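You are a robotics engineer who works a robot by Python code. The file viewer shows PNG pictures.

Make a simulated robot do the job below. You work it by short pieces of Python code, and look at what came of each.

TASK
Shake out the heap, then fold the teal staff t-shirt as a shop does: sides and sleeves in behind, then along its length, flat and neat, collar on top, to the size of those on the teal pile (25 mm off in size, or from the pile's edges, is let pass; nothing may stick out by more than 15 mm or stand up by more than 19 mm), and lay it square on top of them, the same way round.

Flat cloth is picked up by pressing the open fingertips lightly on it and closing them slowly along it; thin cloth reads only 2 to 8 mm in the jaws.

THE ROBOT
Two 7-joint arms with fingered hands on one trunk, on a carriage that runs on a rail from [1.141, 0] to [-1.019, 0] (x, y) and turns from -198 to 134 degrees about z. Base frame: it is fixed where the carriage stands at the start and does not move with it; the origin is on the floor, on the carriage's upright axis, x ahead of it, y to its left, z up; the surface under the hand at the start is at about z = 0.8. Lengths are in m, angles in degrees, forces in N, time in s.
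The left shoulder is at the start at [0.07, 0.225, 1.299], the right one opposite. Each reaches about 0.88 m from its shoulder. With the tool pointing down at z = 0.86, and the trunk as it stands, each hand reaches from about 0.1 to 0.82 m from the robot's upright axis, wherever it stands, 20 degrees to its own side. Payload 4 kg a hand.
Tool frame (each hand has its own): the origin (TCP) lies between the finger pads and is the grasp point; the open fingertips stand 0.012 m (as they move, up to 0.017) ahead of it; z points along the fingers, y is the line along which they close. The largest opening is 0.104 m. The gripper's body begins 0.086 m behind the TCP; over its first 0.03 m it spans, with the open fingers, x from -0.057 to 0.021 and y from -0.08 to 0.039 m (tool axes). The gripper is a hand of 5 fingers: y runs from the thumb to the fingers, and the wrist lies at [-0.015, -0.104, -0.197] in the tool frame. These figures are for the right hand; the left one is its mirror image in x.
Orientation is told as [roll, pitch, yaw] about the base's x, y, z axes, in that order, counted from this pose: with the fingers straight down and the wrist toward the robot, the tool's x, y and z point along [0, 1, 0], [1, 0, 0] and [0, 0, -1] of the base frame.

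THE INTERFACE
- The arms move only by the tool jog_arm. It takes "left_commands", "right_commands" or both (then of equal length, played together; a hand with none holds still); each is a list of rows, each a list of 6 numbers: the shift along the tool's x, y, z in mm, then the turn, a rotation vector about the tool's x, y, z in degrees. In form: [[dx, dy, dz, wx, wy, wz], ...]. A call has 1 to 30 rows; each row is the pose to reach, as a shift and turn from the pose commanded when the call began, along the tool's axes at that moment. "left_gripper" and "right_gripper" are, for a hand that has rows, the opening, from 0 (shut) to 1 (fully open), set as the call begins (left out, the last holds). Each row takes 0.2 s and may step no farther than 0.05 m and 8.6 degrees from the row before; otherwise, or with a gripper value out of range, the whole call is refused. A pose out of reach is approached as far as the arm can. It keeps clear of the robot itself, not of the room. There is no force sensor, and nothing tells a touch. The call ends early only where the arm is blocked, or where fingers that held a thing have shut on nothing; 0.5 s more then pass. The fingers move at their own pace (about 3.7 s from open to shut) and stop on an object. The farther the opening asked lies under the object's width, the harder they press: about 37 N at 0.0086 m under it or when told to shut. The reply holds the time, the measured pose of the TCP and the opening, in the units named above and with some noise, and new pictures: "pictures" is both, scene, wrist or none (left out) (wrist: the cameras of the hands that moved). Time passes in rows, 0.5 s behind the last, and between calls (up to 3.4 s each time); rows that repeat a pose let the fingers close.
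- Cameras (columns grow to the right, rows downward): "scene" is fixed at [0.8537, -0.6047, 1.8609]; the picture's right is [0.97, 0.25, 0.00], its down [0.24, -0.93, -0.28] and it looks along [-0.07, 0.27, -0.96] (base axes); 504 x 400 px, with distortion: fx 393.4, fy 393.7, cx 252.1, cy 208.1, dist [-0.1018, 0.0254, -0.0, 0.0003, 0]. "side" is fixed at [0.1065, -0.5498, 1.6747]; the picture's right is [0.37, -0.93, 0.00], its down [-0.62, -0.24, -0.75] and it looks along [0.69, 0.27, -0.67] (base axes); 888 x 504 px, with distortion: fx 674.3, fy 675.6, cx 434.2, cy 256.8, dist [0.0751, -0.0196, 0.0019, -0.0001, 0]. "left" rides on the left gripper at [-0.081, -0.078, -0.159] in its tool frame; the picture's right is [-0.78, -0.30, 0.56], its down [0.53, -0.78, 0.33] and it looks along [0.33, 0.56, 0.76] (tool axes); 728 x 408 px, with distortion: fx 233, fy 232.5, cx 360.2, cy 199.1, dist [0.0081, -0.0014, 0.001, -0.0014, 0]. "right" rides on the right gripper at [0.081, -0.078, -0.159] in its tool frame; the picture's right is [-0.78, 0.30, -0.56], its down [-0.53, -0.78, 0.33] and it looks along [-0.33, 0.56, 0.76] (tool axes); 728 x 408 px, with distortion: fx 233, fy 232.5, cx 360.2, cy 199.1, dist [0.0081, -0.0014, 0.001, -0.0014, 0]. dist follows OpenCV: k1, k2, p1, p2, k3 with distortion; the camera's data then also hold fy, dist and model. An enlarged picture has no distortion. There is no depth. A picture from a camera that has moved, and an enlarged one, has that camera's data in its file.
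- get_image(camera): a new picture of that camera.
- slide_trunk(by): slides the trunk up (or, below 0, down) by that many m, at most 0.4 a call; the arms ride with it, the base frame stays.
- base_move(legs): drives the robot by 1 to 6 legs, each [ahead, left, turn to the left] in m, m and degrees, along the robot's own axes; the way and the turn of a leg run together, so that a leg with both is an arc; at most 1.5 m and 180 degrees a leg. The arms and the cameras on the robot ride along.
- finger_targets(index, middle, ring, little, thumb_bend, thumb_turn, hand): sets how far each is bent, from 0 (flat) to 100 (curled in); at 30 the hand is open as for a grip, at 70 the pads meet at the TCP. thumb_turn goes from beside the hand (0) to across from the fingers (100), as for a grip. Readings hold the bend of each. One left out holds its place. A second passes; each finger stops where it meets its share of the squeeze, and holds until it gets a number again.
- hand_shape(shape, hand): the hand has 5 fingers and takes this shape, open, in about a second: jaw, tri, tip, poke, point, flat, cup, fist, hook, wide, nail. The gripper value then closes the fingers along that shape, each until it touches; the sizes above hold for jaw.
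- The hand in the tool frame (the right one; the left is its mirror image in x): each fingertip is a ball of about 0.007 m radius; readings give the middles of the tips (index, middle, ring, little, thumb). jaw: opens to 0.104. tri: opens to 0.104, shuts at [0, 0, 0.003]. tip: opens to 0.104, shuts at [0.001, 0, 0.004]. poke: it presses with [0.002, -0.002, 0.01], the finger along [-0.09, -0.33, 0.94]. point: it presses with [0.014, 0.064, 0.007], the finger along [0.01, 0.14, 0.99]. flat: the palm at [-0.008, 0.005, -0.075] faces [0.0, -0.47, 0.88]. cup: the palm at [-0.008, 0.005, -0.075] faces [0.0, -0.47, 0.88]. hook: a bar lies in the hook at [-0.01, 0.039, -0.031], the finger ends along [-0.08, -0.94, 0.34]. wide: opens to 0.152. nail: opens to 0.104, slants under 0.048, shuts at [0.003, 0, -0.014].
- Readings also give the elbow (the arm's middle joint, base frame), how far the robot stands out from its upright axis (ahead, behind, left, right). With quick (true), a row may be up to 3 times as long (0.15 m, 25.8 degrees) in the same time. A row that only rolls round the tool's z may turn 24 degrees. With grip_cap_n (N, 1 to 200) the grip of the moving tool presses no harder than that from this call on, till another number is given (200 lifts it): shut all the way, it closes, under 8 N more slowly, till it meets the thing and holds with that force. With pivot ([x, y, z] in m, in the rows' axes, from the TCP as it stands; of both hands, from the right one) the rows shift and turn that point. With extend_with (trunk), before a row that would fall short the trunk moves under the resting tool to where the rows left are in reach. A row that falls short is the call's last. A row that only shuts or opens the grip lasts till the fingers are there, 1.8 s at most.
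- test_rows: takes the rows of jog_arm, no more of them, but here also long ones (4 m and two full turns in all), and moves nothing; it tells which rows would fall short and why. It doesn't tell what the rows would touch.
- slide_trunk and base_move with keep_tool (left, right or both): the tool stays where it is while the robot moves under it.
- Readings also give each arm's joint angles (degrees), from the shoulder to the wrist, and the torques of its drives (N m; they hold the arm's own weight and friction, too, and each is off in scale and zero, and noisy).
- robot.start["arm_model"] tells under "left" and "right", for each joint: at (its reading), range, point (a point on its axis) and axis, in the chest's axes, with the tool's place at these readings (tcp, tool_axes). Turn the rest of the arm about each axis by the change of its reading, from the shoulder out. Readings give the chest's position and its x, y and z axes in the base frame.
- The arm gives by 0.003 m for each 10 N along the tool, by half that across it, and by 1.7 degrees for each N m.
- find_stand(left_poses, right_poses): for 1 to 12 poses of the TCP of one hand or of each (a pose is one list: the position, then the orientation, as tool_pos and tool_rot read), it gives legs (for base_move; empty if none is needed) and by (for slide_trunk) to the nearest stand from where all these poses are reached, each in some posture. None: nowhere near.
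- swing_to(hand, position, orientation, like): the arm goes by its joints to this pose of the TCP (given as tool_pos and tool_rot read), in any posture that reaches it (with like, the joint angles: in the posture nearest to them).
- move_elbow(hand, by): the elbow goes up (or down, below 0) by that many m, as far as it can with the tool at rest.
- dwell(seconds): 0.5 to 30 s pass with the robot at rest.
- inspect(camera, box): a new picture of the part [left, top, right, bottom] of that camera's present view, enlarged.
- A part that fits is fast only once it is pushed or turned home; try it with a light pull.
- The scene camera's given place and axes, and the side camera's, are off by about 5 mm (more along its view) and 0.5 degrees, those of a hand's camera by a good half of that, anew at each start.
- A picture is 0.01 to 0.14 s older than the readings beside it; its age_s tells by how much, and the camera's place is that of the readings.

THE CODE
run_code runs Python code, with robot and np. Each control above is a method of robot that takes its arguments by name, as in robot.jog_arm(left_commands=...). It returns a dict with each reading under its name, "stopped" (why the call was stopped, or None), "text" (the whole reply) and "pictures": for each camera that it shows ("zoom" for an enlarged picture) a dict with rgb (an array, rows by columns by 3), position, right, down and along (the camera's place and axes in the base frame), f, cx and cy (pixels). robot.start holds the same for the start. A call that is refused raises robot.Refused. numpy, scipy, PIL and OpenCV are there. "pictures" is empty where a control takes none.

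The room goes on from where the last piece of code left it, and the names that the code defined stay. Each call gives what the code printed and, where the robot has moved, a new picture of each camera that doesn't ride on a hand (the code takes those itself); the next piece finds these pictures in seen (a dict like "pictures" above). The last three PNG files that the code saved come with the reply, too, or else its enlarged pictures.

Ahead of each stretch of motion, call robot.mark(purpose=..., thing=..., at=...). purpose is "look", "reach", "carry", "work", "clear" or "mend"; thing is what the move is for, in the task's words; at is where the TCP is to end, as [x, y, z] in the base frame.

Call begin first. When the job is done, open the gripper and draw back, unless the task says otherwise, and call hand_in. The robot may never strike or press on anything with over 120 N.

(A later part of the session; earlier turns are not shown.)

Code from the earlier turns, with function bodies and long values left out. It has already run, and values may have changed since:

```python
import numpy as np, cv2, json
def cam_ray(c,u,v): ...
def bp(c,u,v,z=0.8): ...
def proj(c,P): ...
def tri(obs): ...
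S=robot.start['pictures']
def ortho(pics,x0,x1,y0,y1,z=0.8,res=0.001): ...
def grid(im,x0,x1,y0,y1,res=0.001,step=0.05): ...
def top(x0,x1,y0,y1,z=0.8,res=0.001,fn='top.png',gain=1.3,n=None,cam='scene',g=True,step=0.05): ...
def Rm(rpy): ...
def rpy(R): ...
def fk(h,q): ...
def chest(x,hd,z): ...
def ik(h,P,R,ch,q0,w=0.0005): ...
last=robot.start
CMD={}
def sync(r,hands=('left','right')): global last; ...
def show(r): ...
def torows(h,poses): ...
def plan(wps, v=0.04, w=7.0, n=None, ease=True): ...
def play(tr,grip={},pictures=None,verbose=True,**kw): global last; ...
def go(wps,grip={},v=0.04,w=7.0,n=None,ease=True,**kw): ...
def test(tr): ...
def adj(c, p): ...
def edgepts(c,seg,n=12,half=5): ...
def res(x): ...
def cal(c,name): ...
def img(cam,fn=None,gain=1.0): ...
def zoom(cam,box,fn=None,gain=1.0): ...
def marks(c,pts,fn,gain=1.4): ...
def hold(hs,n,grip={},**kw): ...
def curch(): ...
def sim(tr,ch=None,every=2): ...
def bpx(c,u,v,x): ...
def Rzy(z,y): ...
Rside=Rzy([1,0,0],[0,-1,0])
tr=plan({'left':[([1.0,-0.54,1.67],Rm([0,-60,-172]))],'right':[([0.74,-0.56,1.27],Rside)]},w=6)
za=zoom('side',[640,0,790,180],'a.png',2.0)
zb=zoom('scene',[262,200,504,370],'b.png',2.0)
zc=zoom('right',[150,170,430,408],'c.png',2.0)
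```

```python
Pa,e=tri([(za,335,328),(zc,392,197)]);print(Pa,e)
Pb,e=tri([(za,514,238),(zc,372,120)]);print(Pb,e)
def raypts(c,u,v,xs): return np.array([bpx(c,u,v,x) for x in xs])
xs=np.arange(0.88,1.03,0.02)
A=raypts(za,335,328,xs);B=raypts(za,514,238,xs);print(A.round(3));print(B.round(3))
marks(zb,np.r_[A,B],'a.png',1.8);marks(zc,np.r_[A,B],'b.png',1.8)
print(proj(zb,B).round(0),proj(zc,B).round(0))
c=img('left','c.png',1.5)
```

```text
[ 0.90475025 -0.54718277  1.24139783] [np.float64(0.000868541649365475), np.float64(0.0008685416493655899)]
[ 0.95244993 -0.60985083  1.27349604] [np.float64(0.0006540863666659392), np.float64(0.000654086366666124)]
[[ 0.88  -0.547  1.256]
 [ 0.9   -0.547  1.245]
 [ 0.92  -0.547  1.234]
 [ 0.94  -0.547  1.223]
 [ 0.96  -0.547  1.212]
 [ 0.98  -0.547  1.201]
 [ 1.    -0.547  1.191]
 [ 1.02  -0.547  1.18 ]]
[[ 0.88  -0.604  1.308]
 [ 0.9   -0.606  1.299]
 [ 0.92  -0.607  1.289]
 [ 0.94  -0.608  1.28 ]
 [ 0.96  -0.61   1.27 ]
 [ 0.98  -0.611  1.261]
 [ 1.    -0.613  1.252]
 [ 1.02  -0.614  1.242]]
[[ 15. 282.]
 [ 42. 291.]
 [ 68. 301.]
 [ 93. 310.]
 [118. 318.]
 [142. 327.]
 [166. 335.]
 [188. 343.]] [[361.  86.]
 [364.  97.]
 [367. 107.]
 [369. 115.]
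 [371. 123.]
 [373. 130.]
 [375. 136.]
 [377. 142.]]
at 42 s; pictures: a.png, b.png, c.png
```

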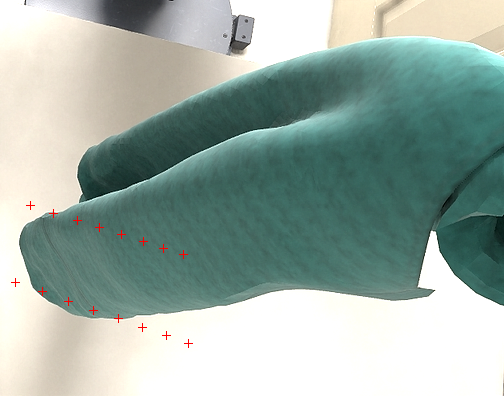

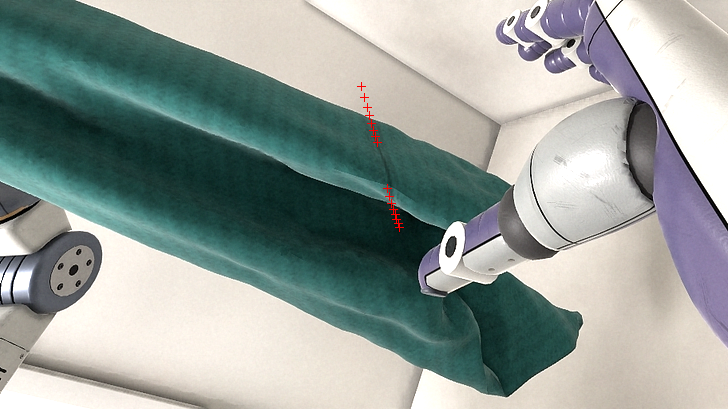

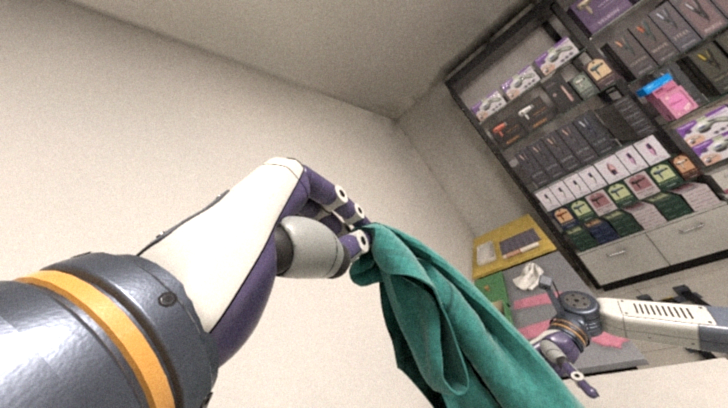

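```python
print(last['t'],CMD['left'][0],CMD['right'][0])
def Rh(az,dn,h='right'):
    # hand pointing to azimuth az, dn degrees below level, fingers on the outer (clockwise for right) side
    a=np.radians(az);d=np.radians(dn);z=[np.cos(a)*np.cos(d),np.sin(a)*np.cos(d),-np.sin(d)]
    y=np.array([np.sin(a),-np.cos(a),0])*(1 if h=='right' else -1)
    return Rzy(z,y)
for yaw,pit in [(-225,-60),(-240,-55),(-250,-50)]:
    tr=plan({'left':[([0.99,-0.47,1.64],Rm([0,pit,yaw]))],'right':[([0.79,-0.56,1.27],Rh(30,15))]},w=6)
    print(yaw);sim(tr,every=6);r=test(tr)
```

```text
38.4 [ 1.   -0.54  1.67] [ 0.74 -0.56  1.27]
-225
left 0 [ 1.   -0.54  1.67] err 0.000 0.0 elb [ 1.41 -0.38  1.47] q [ 92.  28. -50.  84. 133. -43. -32.]
left 6 [ 0.99 -0.49  1.65] err 0.000 0.0 elb [ 1.32 -0.4   1.45] q [ 90.  13. -41.  62. 149. -77. -49.]
left 10 [ 0.99 -0.47  1.64] err 0.000 0.0 elb [ 1.27 -0.41  1.47] q [ 92.   3. -40.  49. 156. -95. -52.]
right 0 [ 0.74 -0.56  1.27] err 0.000 0.0 elb [ 0.62 -0.16  1.17] q [ 15.  33.  13.  87. 111. -69.  20.]
right 6 [ 0.77 -0.56  1.27] err 0.000 0.0 elb [ 0.62 -0.23  1.2 ] q [ 29.  34.   3.  75. 110. -86.  12.]
right 10 [ 0.79 -0.56  1.27] err 0.000 0.0 elb [ 0.63 -0.26  1.23] q [ 38.  33.  -4.  69. 109. -94.   8.]
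every row is in reach
left fingertips at the last pose, as now bent (base frame): [[0.985, -0.456, 1.651], [0.98, -0.475, 1.638], [0.971, -0.488, 1.641], [0.967, -0.507, 1.648], [0.992, -0.466, 1.641]]
right fingertips at the last pose, as now bent (base frame): [[0.823, -0.607, 1.276], [0.821, -0.61, 1.26], [0.814, -0.614, 1.244], [0.793, -0.623, 1.235], [0.763, -0.507, 1.271]]
-240
left 0 [ 1.   -0.54  1.67] err 0.000 0.0 elb [ 1.41 -0.38  1.47] q [ 93.  28. -50.  83. 133. -44. -33.]
left 6 [ 0.99 -0.5   1.65] err 0.000 0.0 elb [ 1.31 -0.41  1.47] q [ 93.  10. -42.  54. 149. -84. -51.]
left 12 [ 0.99 -0.47  1.64] err 0.008 2.9 elb [ 1.22 -0.4   1.51] q [ 100.   -5.  -45.   29.  162. -113.  -56.]
right 0 [ 0.74 -0.56  1.27] err 0.000 0.0 elb [ 0.62 -0.16  1.17] q [ 15.  33.  13.  87. 111. -69.  20.]
right 6 [ 0.77 -0.56  1.27] err 0.000 0.0 elb [ 0.62 -0.21  1.2 ] q [ 26.  34.   5.  78. 111. -83.  14.]
right 12 [ 0.79 -0.56  1.27] err 0.000 0.0 elb [ 0.63 -0.26  1.23] q [ 38.  33.  -4.  69. 109. -94.   8.]
left hand would fall short: row 12, 13 (row 12: joint 5, 6 at its end (1 is at the shoulder); short by 0.003 m and 3.0 degrees; no clear posture reaches the last pose from here; it does with the tool turned by [-9.0, 15.0, 25.0] degrees about the base axes; with extend_with the robot looks for a place from which the rows are in reach)
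left fingertips at the last pose, as now bent (base frame): [[0.988, -0.455, 1.65], [0.979, -0.473, 1.638], [0.967, -0.483, 1.641], [0.957, -0.499, 1.649], [0.993, -0.467, 1.641]]
right fingertips at the last pose, as now bent (base frame): [[0.823, -0.607, 1.276], [0.821, -0.61, 1.26], [0.814, -0.614, 1.244], [0.793, -0.623, 1.235], [0.763, -0.507, 1.271]]
-250
left 0 [ 1.   -0.54  1.67] err 0.000 0.0 elb [ 1.41 -0.38  1.47] q [ 93.  28. -50.  83. 133. -44. -33.]
left 6 [ 1.   -0.51  1.66] err 0.000 0.0 elb [ 1.31 -0.4   1.48] q [ 95.  10. -42.  52. 148. -85. -52.]
left 12 [ 0.99 -0.48  1.64] err 0.018 6.6 elb [ 1.23 -0.4   1.52] q [ 101.   -4.  -47.   31.  162. -113.  -57.]
left 14 [ 0.99 -0.47  1.64] err 0.026 10.0 elb [ 1.22 -0.4   1.51] q [  99.   -4.  -44.   35.  162. -113.  -55.]
right 0 [ 0.74 -0.56  1.27] err 0.000 0.0 elb [ 0.62 -0.16  1.17] q [ 14.  33.  13.  87. 111. -69.  20.]
right 6 [ 0.76 -0.56  1.27] err 0.000 0.0 elb [ 0.62 -0.21  1.19] q [ 24.  34.   6.  79. 111. -80.  15.]
right 12 [ 0.79 -0.56  1.27] err 0.000 0.0 elb [ 0.62 -0.25  1.22] q [ 35.  34.  -2.  71. 109. -92.   9.]
right 14 [ 0.79 -0.56  1.27] err 0.000 0.0 elb [ 0.63 -0.26  1.23] q [ 38.  33.  -4.  69. 109. -94.   8.]
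left hand would fall short: row 12, 13, 14, 15 (row 12: joint 5, 6 at its end (1 is at the shoulder); short by 0.007 m and 7.0 degrees; no clear posture reaches the last pose from here; with extend_with the robot looks for a place from which the rows are in reach)
left fingertips at the last pose, as now bent (base frame): [[0.991, -0.454, 1.649], [0.979, -0.471, 1.638], [0.965, -0.479, 1.641], [0.952, -0.492, 1.65], [0.993, -0.467, 1.641]]
right fingertips at the last pose, as now bent (base frame): [[0.823, -0.607, 1.276], [0.821, -0.61, 1.26], [0.814, -0.614, 1.244], [0.793, -0.623, 1.235], [0.763, -0.507, 1.271]]
at 42 s; pictures: scene, side
```

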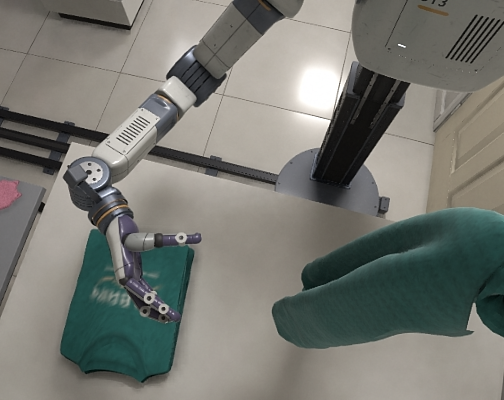

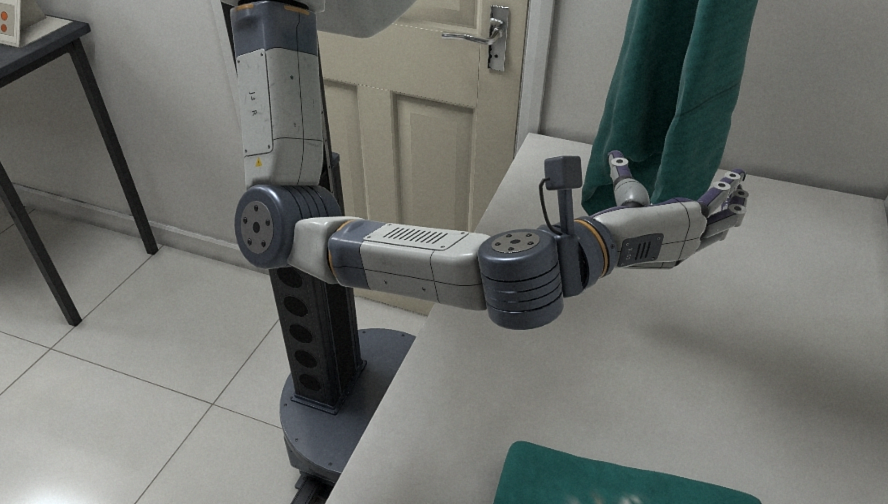

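```python
tr=plan({'left':[([1.01,-0.44,1.64],Rm([0,-58,-235]))],'right':[([0.80,-0.53,1.25],Rh(30,10))]},w=5)
r=test(tr)
if 'every row is in reach' in r['text']:
    r=play(tr);print(r['left_fingertips'])
```

```text
every row is in reach
left fingertips at the last pose, as now bent (base frame): [[1.007, -0.425, 1.651], [0.999, -0.443, 1.638], [0.988, -0.455, 1.641], [0.98, -0.472, 1.648], [1.013, -0.436, 1.641]]
right fingertips at the last pose, as now bent (base frame): [[0.833, -0.578, 1.257], [0.832, -0.579, 1.24], [0.826, -0.583, 1.224], [0.806, -0.592, 1.212], [0.773, -0.477, 1.251]]
t 45.0 stopped None base [1.0355, 0.0002, -89.8] chest z 1.4394
  left [1.0103, -0.4395, 1.6415] [0.0, -58.1, 125.0] w 0.0 elb [1.251, -0.41, 1.461] q [90.8, -0.1, -33.1, 49.4, 154.3, -103.3, -46.6]
  right [0.8006, -0.5294, 1.2516] [80.0, 0.1, -60.2] w 0.1037 elb [0.626, -0.228, 1.2] q [29.1, 33.2, -1.4, 75.3, 112.7, -91.6, 9.8]
[[-0.0071, 0.0162, 0.0061], [0.0099, -0.0088, -0.0014], [0.0271, -0.0001, 0.0004], [0.0429, 0.0007, -0.012], [-0.0052, 0.0013, 0.0008]]
at 45 s; pictures: scene, side
```

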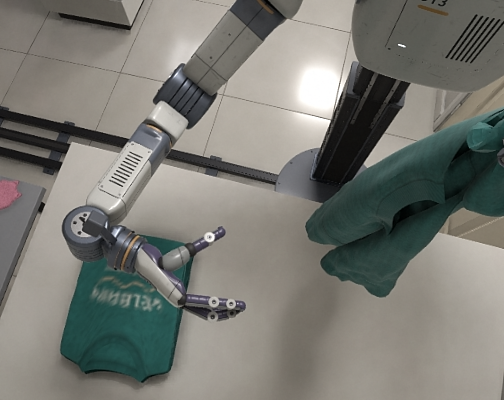

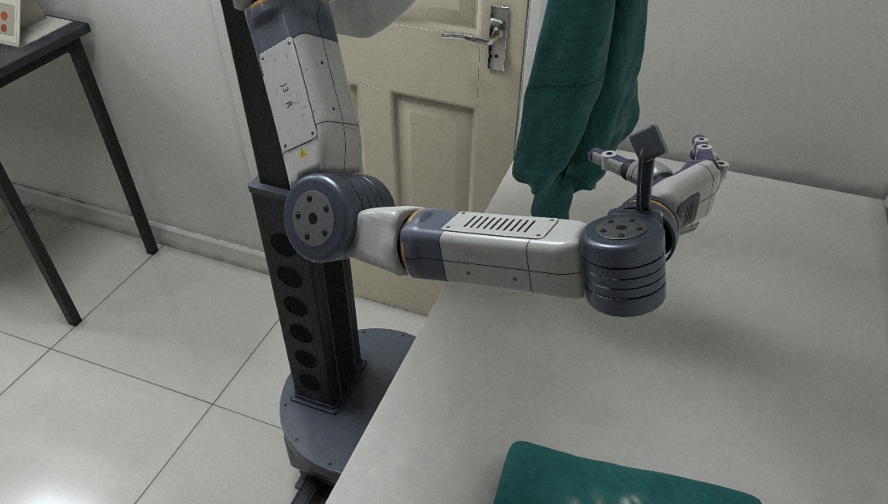

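```python
T=np.array([0.925,-0.435,1.245])
def zat(cam,P,hw,fn=None,gain=1.8):
    c=img(cam);H,W=c['rgb'].shape[:2];u,v=proj(c,P)[0];hh=hw*H/W
    u=np.clip(u,hw,W-hw);v=np.clip(v,hh,H-hh)
    return zoom(cam,[u-hw,v-hh,u+hw,v+hh],fn,gain)
za=zat('side',T,140,'a.png',2.0);zb=zat('scene',T+[0.03,0,0.06],110,'b.png',2.0);zc=zat('right',T,170,'c.png',2.0)
```

```text
at 48 s; pictures: a.png, b.png, c.png
```

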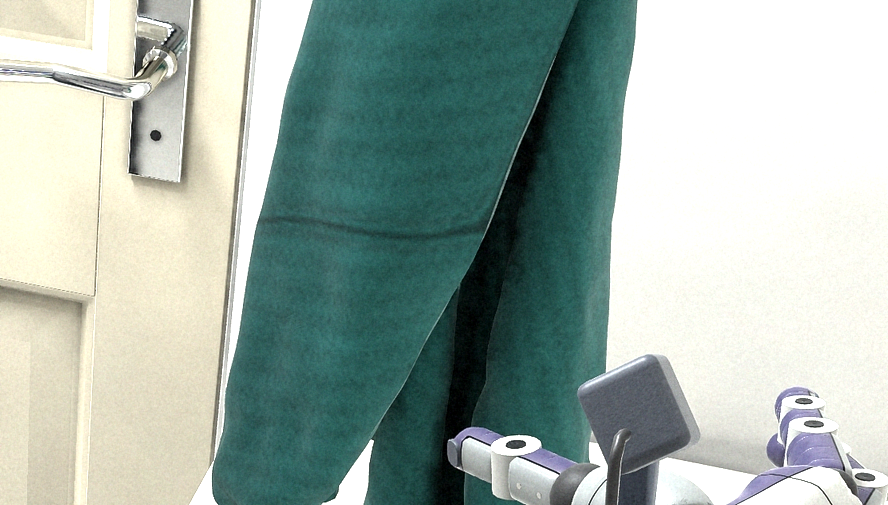

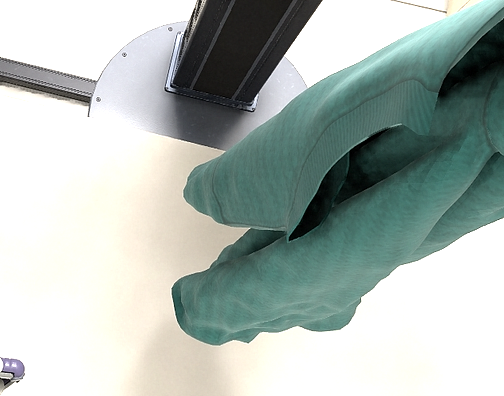

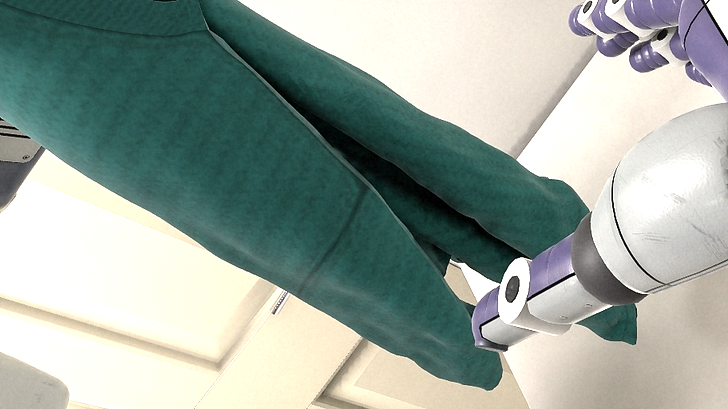

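```python
Pb,e=tri([(za,487,229),(zc,368,183),(zb,218,222)]);print('shoulder',Pb,e)
print('collar',tri([(zc,208,30),(zb,288,238)]))
print('fold',tri([(za,260,218),(zc,299,294)]))
print('mid',tri([(za,400,236),(zc,333,248)]))
def bpz(c,pts,z): return np.array([bp(c,u,v,z) for u,v in pts]).round(3)
for z in (1.25,1.15): print(z,bpz(zb,[(215,265),(250,232),(190,195),(175,290),(215,343),(270,240)],z))
za2=zat('side',T,140,'a.png',2.6);zb2=zat('scene',Pb,55,'b.png',2.2);zc2=zat('right',Pb,80,'c.png',2.8)
```

```text
shoulder [ 0.94887811 -0.44239761  1.24420961] [np.float64(0.004232230893724575), np.float64(0.002796807169755451), np.float64(0.0020870022546261835)]
collar (array([ 0.97232435, -0.46677221,  1.36213852]), [np.float64(0.0032969671278375093), np.float64(0.0032969671278374794)])
fold (array([ 0.98512268, -0.34268775,  1.21599094]), [np.float64(0.002289185409491688), np.float64(0.0022891854094916476)])
mid (array([ 0.90796638, -0.41647641,  1.25375145]), [np.float64(0.003077376786590384), np.float64(0.0030773767865905715)])
1.25 [[ 0.952 -0.473  1.25 ]
 [ 0.972 -0.443  1.25 ]
 [ 0.924 -0.427  1.25 ]
 [ 0.928 -0.498  1.25 ]
 [ 0.963 -0.527  1.25 ]
 [ 0.987 -0.445  1.25 ]]
1.15 [[ 0.968 -0.452  1.15 ]
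 [ 0.992 -0.417  1.15 ]
 [ 0.936 -0.399  1.15 ]
 [ 0.94  -0.481  1.15 ]
 [ 0.981 -0.515  1.15 ]
 [ 1.009 -0.42   1.15 ]]
at 48 s; pictures: a.png, b.png, c.png
```

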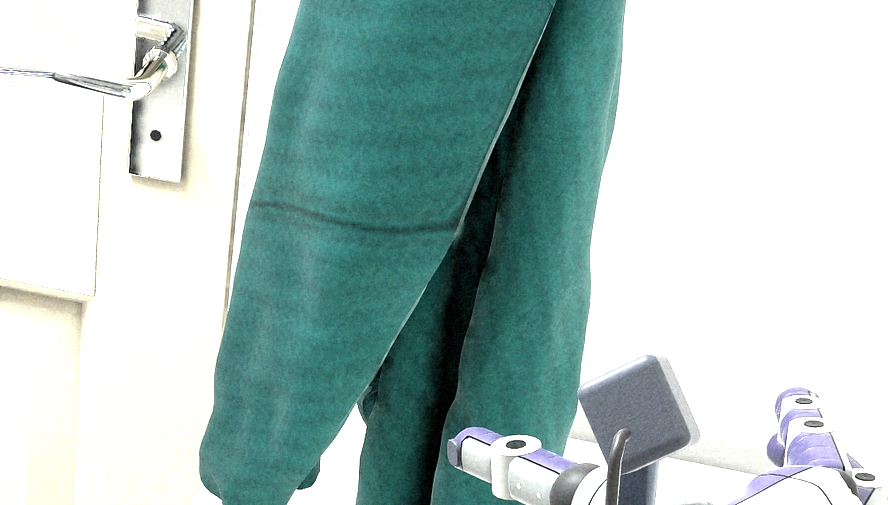

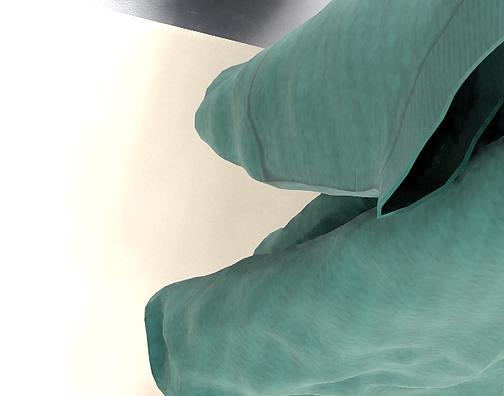

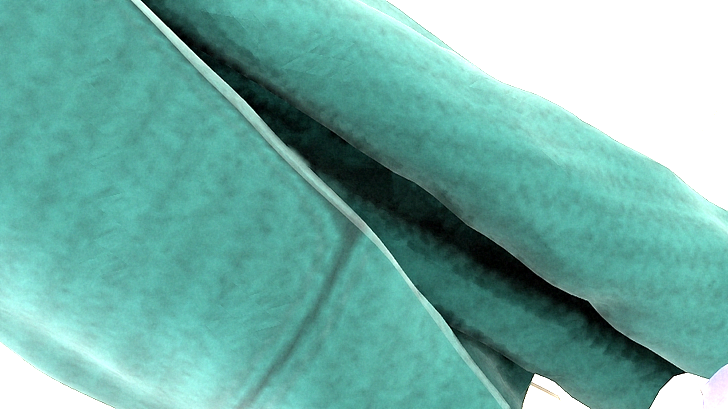

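```python
for i in range(6):
    c=zoom('side',[540,60,640,110]);g=c['rgb'].astype(int);m=(g[...,1]-g[...,0]>15)
    row=m[m.shape[0]//2];print(np.nonzero(row)[0][[0,-1]],end=' ')
print()
Pg=np.array([0.938,-0.413,1.256]);Rr=Rh(55,20)
tr=plan({'right':[(Pg+[-0.025,-0.10,0],Rr),(Pg,Rr)]},v=[0.035,0.02],w=6)
sim(tr,every=3);r=test(tr)
za=zat('side',T,140,'a.png',2.6);zb=zat('scene',Pb,55,'b.png',2.2);zc=zat('right',Pb,120,'c.png',2.4)
```

```text
[  0 838] [  0 838] [  0 838] [  0 838] [  0 838] [  0 838] 
right 0 [ 0.81 -0.53  1.25] err 0.000 0.0 elb [ 0.63 -0.24  1.2 ] q [ 31.  32.  -3.  75. 112. -93.   9.]
right 3 [ 0.89 -0.52  1.26] err 0.000 0.0 elb [ 0.67 -0.28  1.21] q [ 39.  25. -13.  73. 108. -98.   6.]
right 6 [ 0.92 -0.5   1.26] err 0.000 0.0 elb [ 0.69 -0.29  1.21] q [  41.   23.  -17.   75.  107. -101.    6.]
right 9 [ 0.94 -0.44  1.26] err 0.000 0.0 elb [ 0.67 -0.25  1.19] q [ 32.  25. -15.  91. 108. -97.  12.]
right 11 [ 0.94 -0.41  1.26] err 0.000 0.0 elb [ 0.66 -0.23  1.18] q [ 27.  26. -13.  98. 109. -96.  15.]
every row is in reach
right fingertips at the last pose, as now bent (base frame): [[0.989, -0.442, 1.262], [0.987, -0.446, 1.245], [0.981, -0.454, 1.231], [0.966, -0.472, 1.223], [0.891, -0.377, 1.256]]
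at 48 s; pictures: scene, side, a.png, b.png, c.png
```

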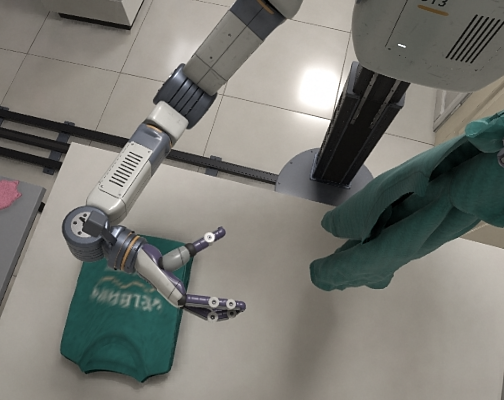

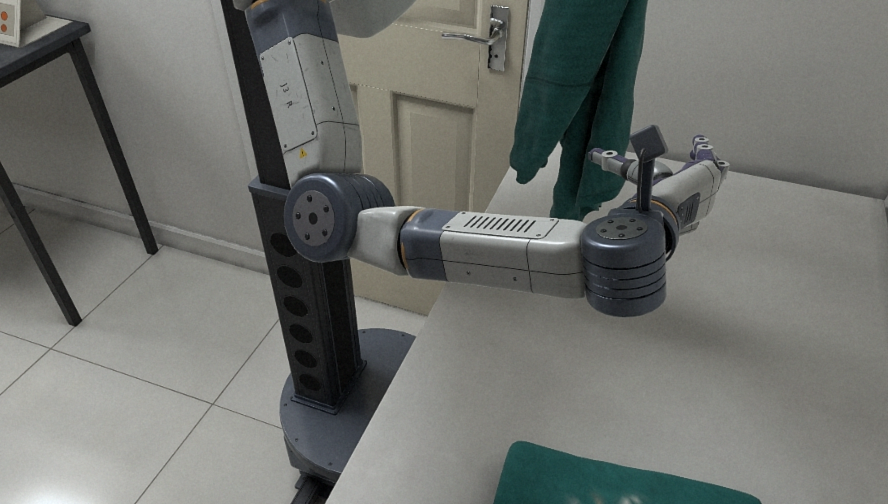

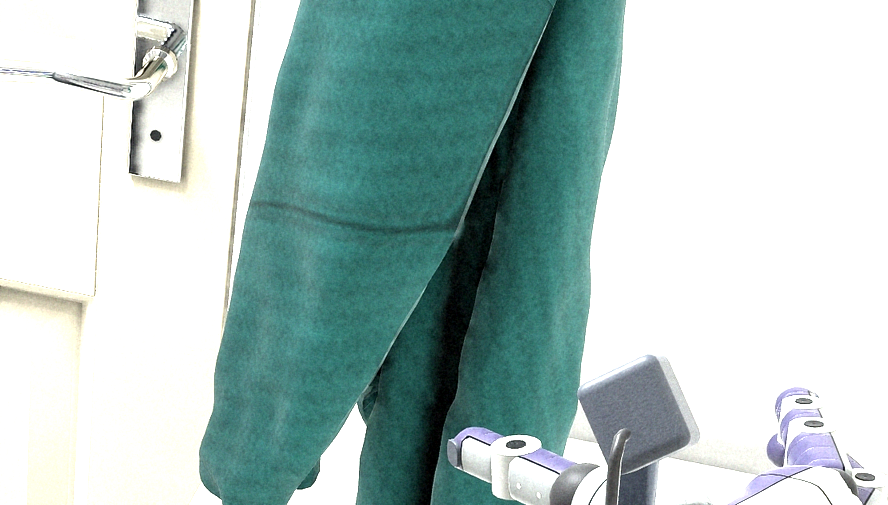

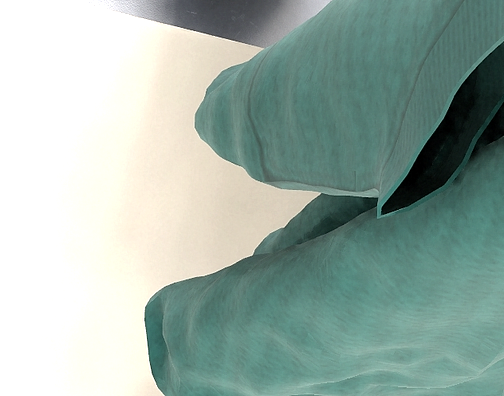

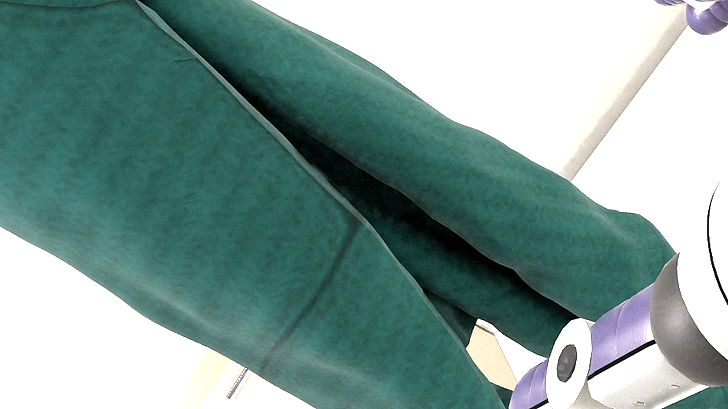

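```python
Pb,e=tri([(za,459,229),(zc,360,217),(zb,270,183)]);print('shoulder',Pb,e)
Rr=Rh(60,20)
tr=plan({'right':[([0.915,-0.51,1.256],Rr)]},v=0.03,w=6)
r=test(tr)
robot.mark(purpose='reach',thing='other shoulder of the teal t-shirt',at=[0.94,-0.41,1.256])
r=play(tr,{'right':0.8});print(r['left_fingertips'])
```

```text
shoulder [ 0.95600599 -0.43457993  1.23961896] [np.float64(0.00047640048254885236), np.float64(0.0013137559713487623), np.float64(0.0008859057127299625)]
every row is in reach
right fingertips at the last pose, as now bent (base frame): [[0.968, -0.534, 1.262], [0.966, -0.539, 1.246], [0.962, -0.547, 1.231], [0.948, -0.566, 1.223], [0.865, -0.478, 1.256]]
t 50.1 stopped None base [1.0355, 0.0002, -89.8] chest z 1.4394
  left [1.0102, -0.4397, 1.6411] [0.0, -58.1, 125.0] w 0.0 elb [1.251, -0.41, 1.461] q [90.8, -0.1, -33.1, 49.5, 154.2, -103.3, -46.6]
  right [0.9158, -0.5093, 1.2576] [69.8, 0.2, -29.9] w 0.0829 elb [0.682, -0.314, 1.238] q [46.9, 23.7, -23.2, 67.5, 111.3, -104.2, 0.8]
[[-0.0079, 0.0161, 0.0054], [0.0099, -0.0119, -0.003], [0.0271, -0.0001, 0.0004], [0.0429, 0.0007, -0.012], [0.0, 0.0074, -0.002]]
at 50 s; pictures: scene, side
```

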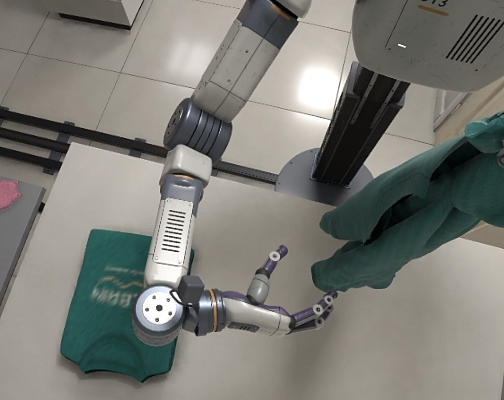

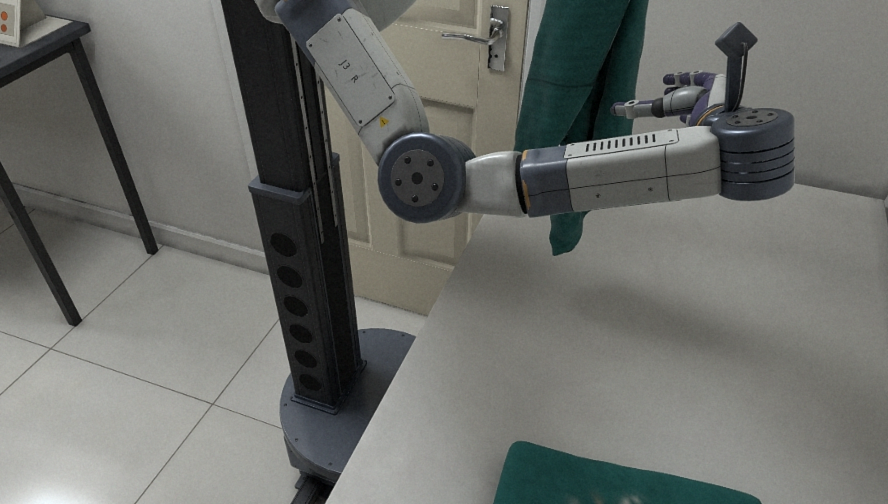

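```python
for k in range(12): img('scene')
za=zat('side',T,140,'a.png',2.4);zb=zat('scene',Pb+[-0.02,-0.02,0],70,'b.png',2.0);zc=zat('right',Pb,160,'c.png',2.2)
```

```text
at 51 s; pictures: a.png, b.png, c.png
```

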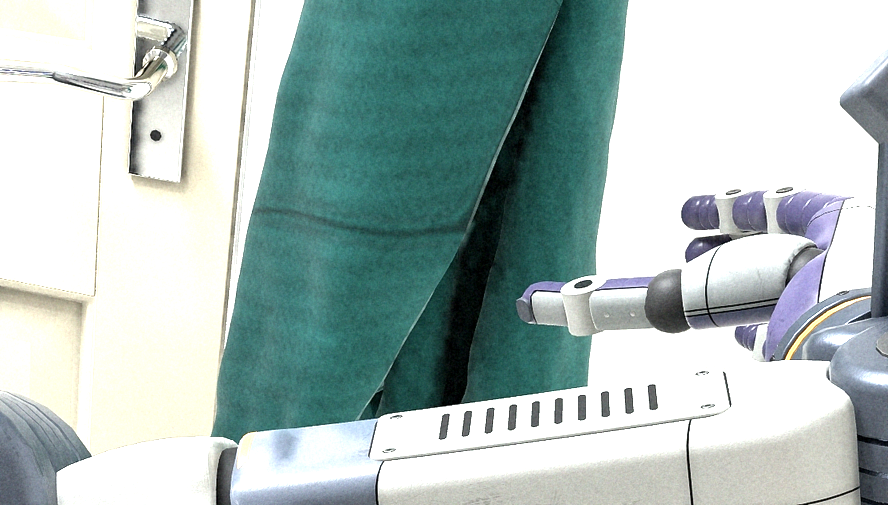

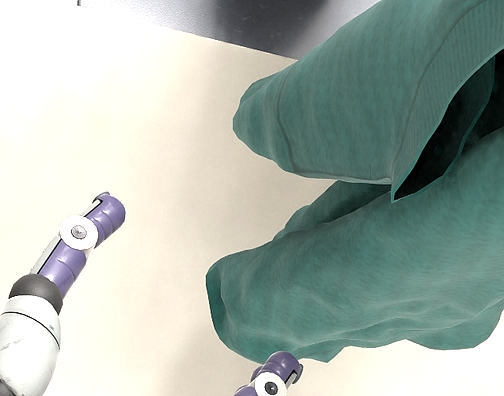

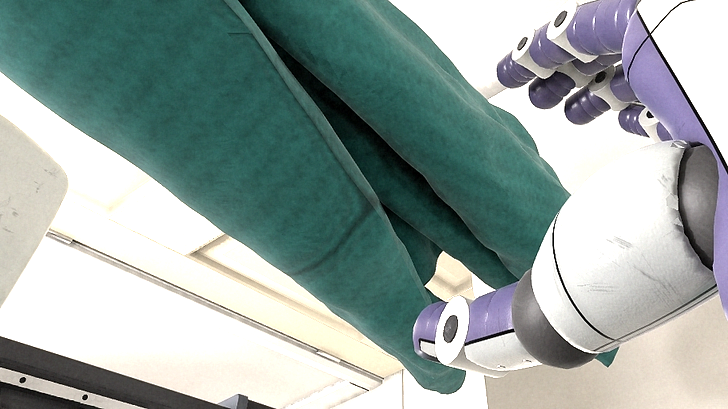

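```python
Pb,e=tri([(za,470,226),(zc,379,205),(zb,297,173)]);print('shoulder',Pb,e)
Pg=Pb+[-0.010,0.024,0.010]
r=go({'right':[(Pg+[-0.012,-0.04,0],Rr),(Pg,Rr)]},{'right':0.7},v=0.022,verbose=False)
zb=zat('scene',Pb,60,'a.png',2.0)
r=hold(['right'],2,{'right':0.0},grip_cap_n=15)
print(r['right_bend'],r['right_fingertips'],r['left_fingertips'])
zb=zat('scene',Pb,60,'b.png',2.0);zc=zat('right',Pg,110,'c.png',2.2)
```

```text
shoulder [ 0.95530742 -0.43911983  1.23936127] [np.float64(0.002831382908608591), np.float64(0.0038165459788713067), np.float64(0.0018702830739944763)]
t 56.1 stopped None base [1.0355, 0.0002, -89.8] chest z 1.4394
  left [1.01, -0.4395, 1.6411] [0.0, -58.1, 125.0] w 0.0 elb [1.251, -0.41, 1.461] q [90.8, -0.1, -33.1, 49.5, 154.2, -103.3, -46.6]
  right [0.9456, -0.4146, 1.2504] [69.9, 0.1, -30.1] w 0.0 elb [0.659, -0.245, 1.19] q [31.3, 28.0, -20.4, 94.3, 112.4, -95.6, 10.9]
[68.0, 71.0, 72.0, 72.0, 70.0, 100.0] [[0.0058, 0.0038, 0.0049], [-0.0098, 0.0008, 0.0054], [-0.0276, 0.001, 0.0009], [-0.0421, 0.002, -0.0119], [-0.0002, -0.0103, 0.0036]] [[-0.0079, 0.0161, 0.0054], [0.0099, -0.0119, -0.003], [0.0271, -0.0001, 0.0004], [0.0429, 0.0007, -0.012], [0.0, 0.0074, -0.002]]
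at 57 s; pictures: scene, side, a.png, b.png, c.png
```

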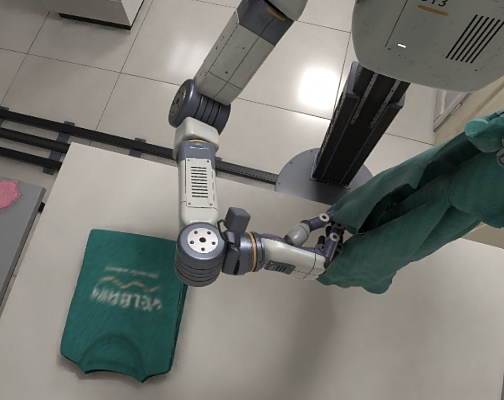

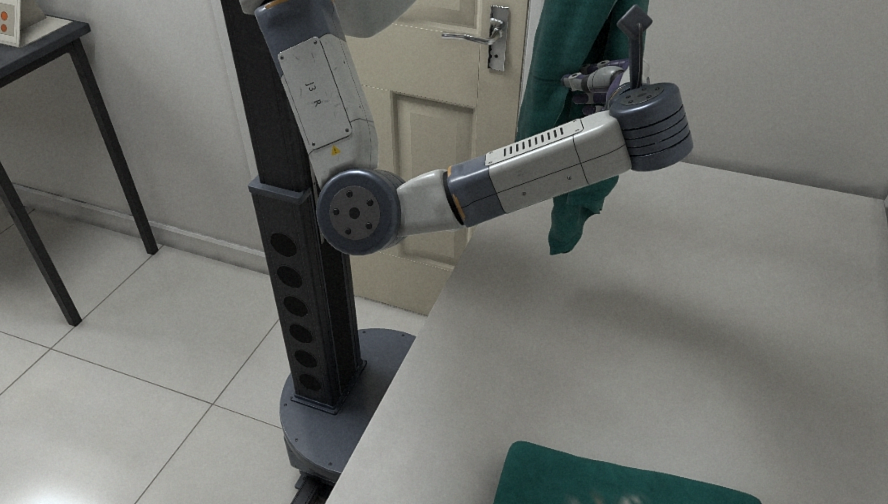

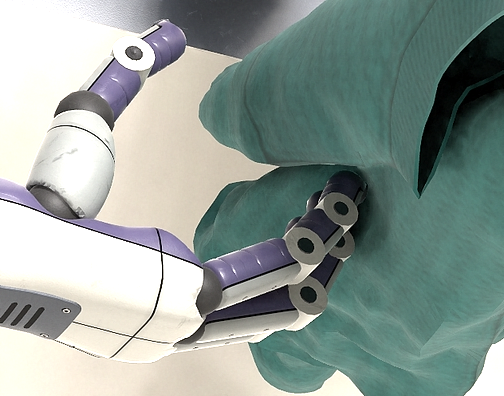

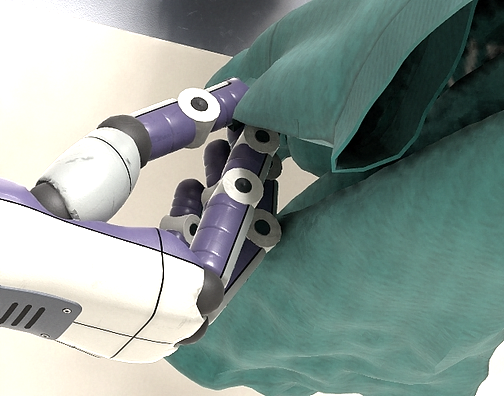

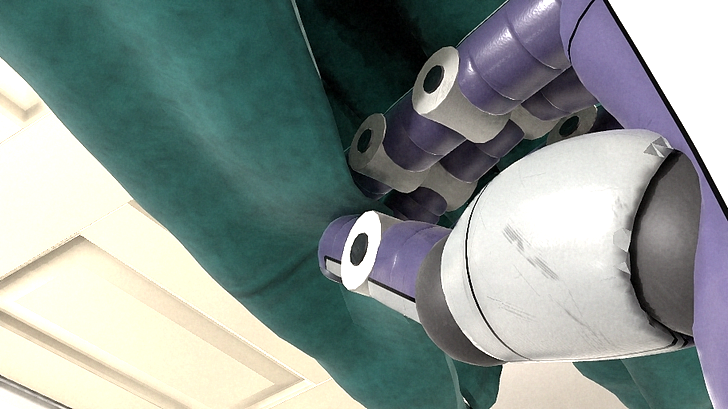

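```python
Pt=np.array(last['right_tool_pos'])
zb=zat('scene',Pt,30,'a.png',2.0);zc=zat('right',Pt,45,'b.png',2.6);za=zat('side',Pt,60,'c.png',2.6)
```

```text
at 57 s; pictures: a.png, b.png, c.png
```

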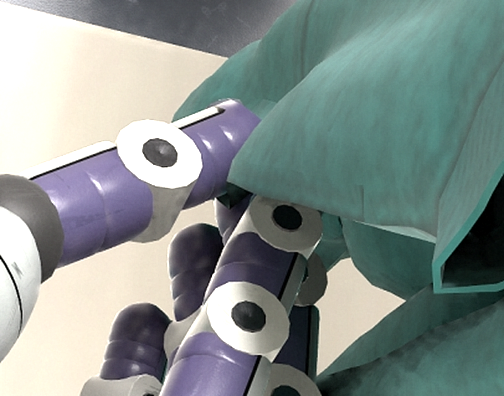

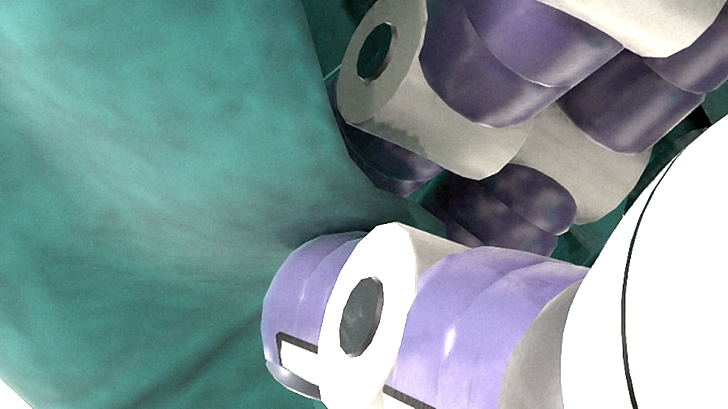

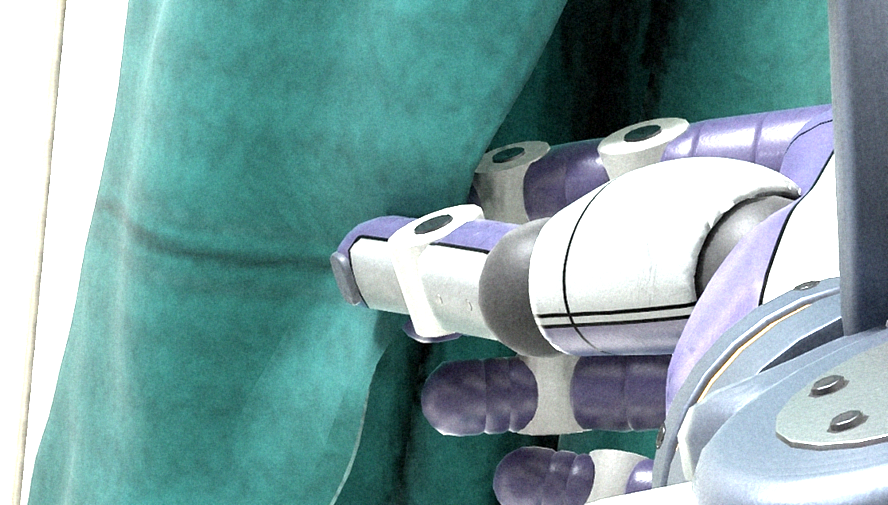

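```python
tr=plan({'left':[([1.10,-0.50,1.62],Rm([0,-58,-195])),([1.16,-0.58,1.56],Rm([0,-55,-150]))],
         'right':[([0.85,-0.49,1.38],Rzy([0.65,0.0,-0.76],[0.1,-1,0.1])),([0.775,-0.58,1.56],Rm([15,-45,-75]))]},v=0.03,w=6.5)
print([round(float(np.linalg.norm(a[0]-b[0])),3) for a,b in zip(tr['left'],tr['right'])])
sim(tr,every=3);r=test(tr)
```

```text
[0.395, 0.391, 0.386, 0.38, 0.373, 0.367, 0.361, 0.355, 0.351, 0.348, 0.346, 0.345, 0.344, 0.345, 0.349, 0.356, 0.366, 0.378, 0.385]
left 0 [ 1.01 -0.44  1.64] err 0.000 0.0 elb [ 1.26 -0.41  1.46] q [  90.    1.  -33.   51.  154. -102.  -46.]
left 3 [ 1.04 -0.45  1.64] err 0.000 0.0 elb [ 1.31 -0.41  1.44] q [ 86.  10. -32.  61. 150. -93. -44.]
left 6 [ 1.07 -0.47  1.63] err 0.000 0.0 elb [ 1.36 -0.4   1.42] q [ 83.  18. -31.  69. 146. -85. -42.]
left 9 [ 1.09 -0.49  1.62] err 0.000 0.0 elb [ 1.4  -0.38  1.4 ] q [ 80.  25. -30.  76. 141. -78. -41.]
left 12 [ 1.12 -0.52  1.61] err 0.000 0.0 elb [ 1.45 -0.35  1.39] q [ 77.  34. -30.  85. 133. -66. -36.]
left 15 [ 1.14 -0.55  1.58] err 0.000 0.0 elb [ 1.49 -0.32  1.38] q [ 73.  44. -32.  95. 122. -52. -29.]
left 18 [ 1.16 -0.58  1.56] err 0.000 0.0 elb [ 1.51 -0.29  1.38] q [ 71.  50. -36. 102. 109. -41. -19.]
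right 0 [ 0.94 -0.42  1.25] err 0.000 0.0 elb [ 0.65 -0.24  1.19] q [ 31.  29. -19.  96. 111. -94.  12.]
right 3 [ 0.91 -0.43  1.28] err 0.000 0.0 elb [ 0.61 -0.22  1.21] q [ 28.  36. -13. 107. 104. -86.  21.]
right 6 [ 0.89 -0.46  1.32] err 0.000 0.0 elb [ 0.58 -0.21  1.23] q [ 29.  43.  -7. 117.  94. -81.  34.]
right 9 [ 0.86 -0.48  1.37] err 0.000 0.0 elb [ 0.56 -0.22  1.26] q [ 35.  47.  -5. 123.  81. -82.  48.]
right 12 [ 0.83 -0.51  1.42] err 0.000 0.0 elb [ 0.55 -0.24  1.29] q [ 43.  49.  -4. 123.  74. -80.  44.]
right 15 [ 0.8  -0.55  1.5 ] err 0.000 0.0 elb [ 0.55 -0.26  1.32] q [ 51.  50.  -5. 118.  70. -75.  32.]
right 18 [ 0.78 -0.58  1.56] err 0.000 0.0 elb [ 0.56 -0.28  1.34] q [ 59.  48.  -7. 112.  67. -70.  20.]
every row is in reach
left fingertips at the last pose, as now bent (base frame): [[1.144, -0.579, 1.571], [1.173, -0.583, 1.554], [1.174, -0.603, 1.562], [1.19, -0.612, 1.57], [1.158, -0.581, 1.569]]
right fingertips at the last pose, as now bent (base frame): [[0.784, -0.582, 1.562], [0.769, -0.587, 1.557], [0.752, -0.591, 1.556], [0.733, -0.591, 1.563], [0.775, -0.574, 1.551]]
at 57 s; pictures: scene, side
```

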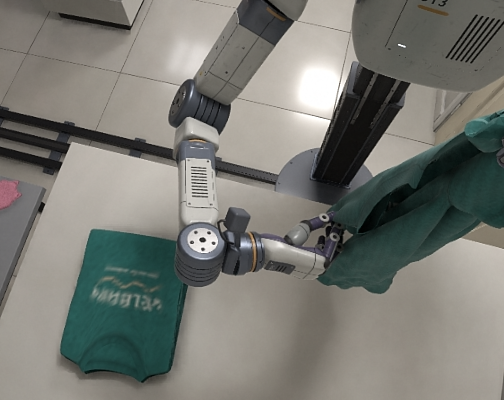

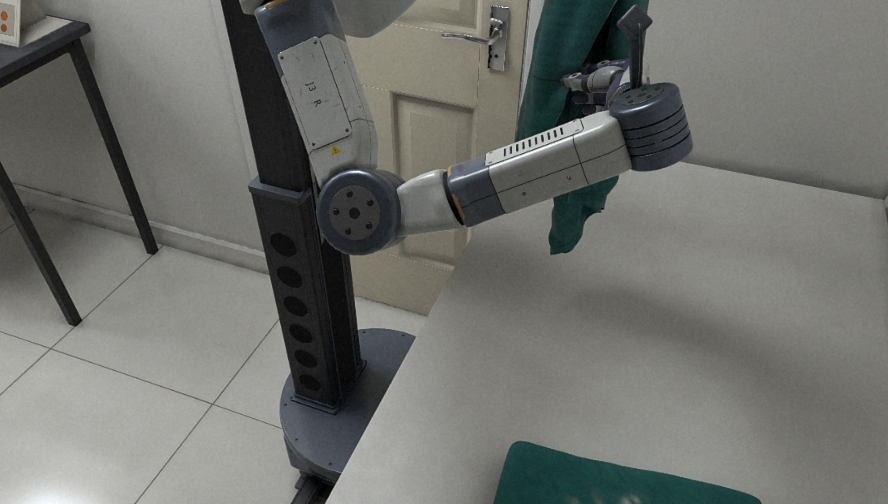

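```python
tr=plan({'left':[([1.06,-0.51,1.62],Rm([0,-58,-200])),([1.09,-0.61,1.57],Rm([0,-58,-160]))],
         'right':[([0.82,-0.50,1.39],Rzy([0.65,0.0,-0.76],[0.1,-1,0.1])),([0.705,-0.60,1.57],Rm([15,-45,-75]))]},v=0.03,w=6.5)
print(max(round(float(np.linalg.norm(a[0]-b[0])),3) for a,b in zip(tr['left'],tr['right'])))
sim({'left':tr['left']},every=6);r=test(tr)
robot.mark(purpose='work',thing='shake out the teal t-shirt',at=[0.705,-0.60,1.57])
r=play(tr);print(r['right_fingertips'],r['left_fingertips'])
c=img('left','a.png',1.4);c=img('right','b.png',1.4)
```

```text
0.393
left 0 [ 1.01 -0.44  1.64] err 0.000 0.0 elb [ 1.26 -0.41  1.46] q [  90.    1.  -33.   51.  154. -102.  -47.]
left 6 [ 1.04 -0.48  1.63] err 0.000 0.0 elb [ 1.33 -0.4   1.43] q [ 85.  14. -32.  64. 146. -87. -45.]
left 12 [ 1.07 -0.54  1.61] err 0.000 0.0 elb [ 1.4  -0.38  1.4 ] q [ 79.  26. -32.  77. 134. -68. -41.]
left 18 [ 1.09 -0.61  1.57] err 0.000 0.0 elb [ 1.45 -0.35  1.38] q [ 74.  35. -37.  88. 115. -45. -32.]
every row is in reach
left fingertips at the last pose, as now bent (base frame): [[1.075, -0.607, 1.582], [1.102, -0.616, 1.563], [1.099, -0.635, 1.572], [1.114, -0.646, 1.579], [1.088, -0.61, 1.578]]
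right fingertips at the last pose, as now bent (base frame): [[0.714, -0.602, 1.572], [0.699, -0.607, 1.567], [0.682, -0.611, 1.566], [0.664, -0.611, 1.573], [0.705, -0.594, 1.562]]
t 61.2 stopped None base [1.0355, 0.0002, -89.8] chest z 1.4399
  left [1.0905, -0.6095, 1.5716] [0.0, -57.9, -159.9] w 0.0 elb [1.445, -0.35, 1.377] q [74.1, 34.5, -36.5, 88.5, 114.4, -45.9, -30.8]
  right [0.7054, -0.5996, 1.5717] [15.1, -45.0, -75.0] w 0.0 elb [0.543, -0.2611, 1.353] q [60.0, 52.6, -4.6, 100.3, 76.5, -67.7, 8.5]
[[0.0058, 0.0038, 0.0049], [-0.0098, 0.0008, 0.0054], [-0.0276, 0.001, 0.0009], [-0.0421, 0.002, -0.0119], [0.0005, -0.0088, 0.0044]] [[-0.0079, 0.0161, 0.0054], [0.0099, -0.0119, -0.003], [0.0271, -0.0001, 0.0004], [0.0429, 0.0007, -0.012], [0.0001, 0.0093, -0.0015]]
at 61 s; pictures: scene, side, a.png, b.png
```

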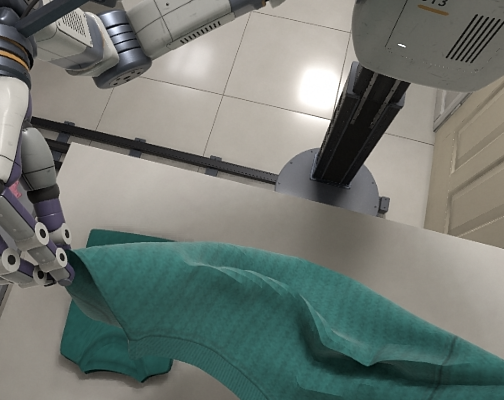

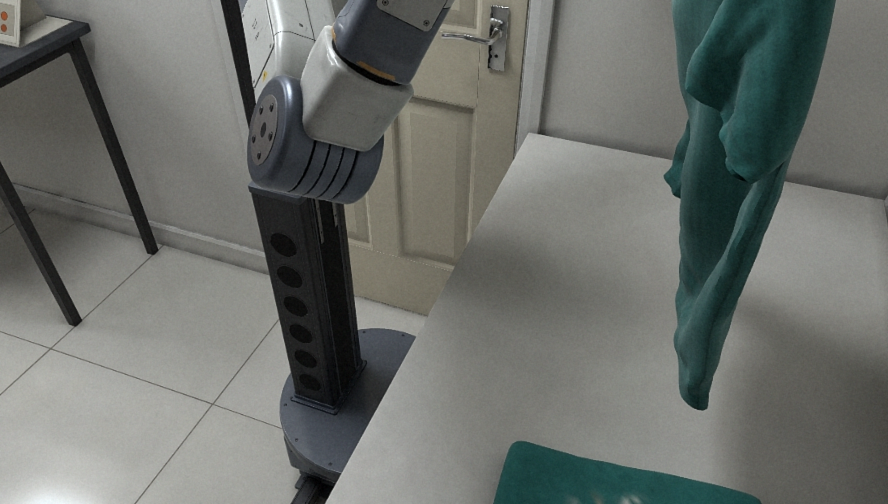

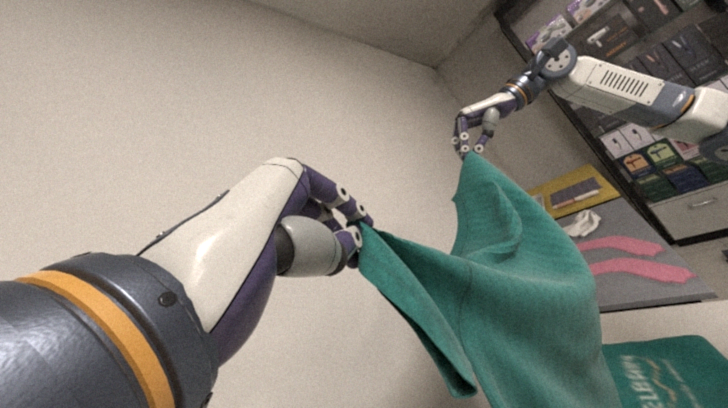

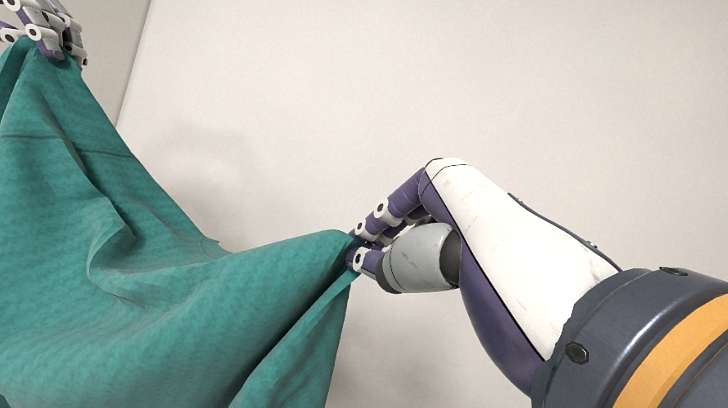

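```python
for k in range(6): img('scene')
Pt=np.array(last['right_tool_pos'])
zc=zat('right',Pt,60,'a.png',2.0);za=zoom('side',[600,0,888,420],'b.png',2.2);zb=zoom('scene',[0,200,140,320],'c.png',1.8)
for x in (0.68,0.72,0.76): print(bpx(S['side'],695,408,x).round(3),bpx(S['side'],745,182,x).round(3))
```

```text
[ 0.68  -0.654  0.991] [ 0.68  -0.619  1.313]
[ 0.72  -0.661  0.943] [ 0.72  -0.624  1.288]
[ 0.76  -0.669  0.896] [ 0.76  -0.629  1.263]
at 64 s; pictures: a.png, b.png, c.png
```

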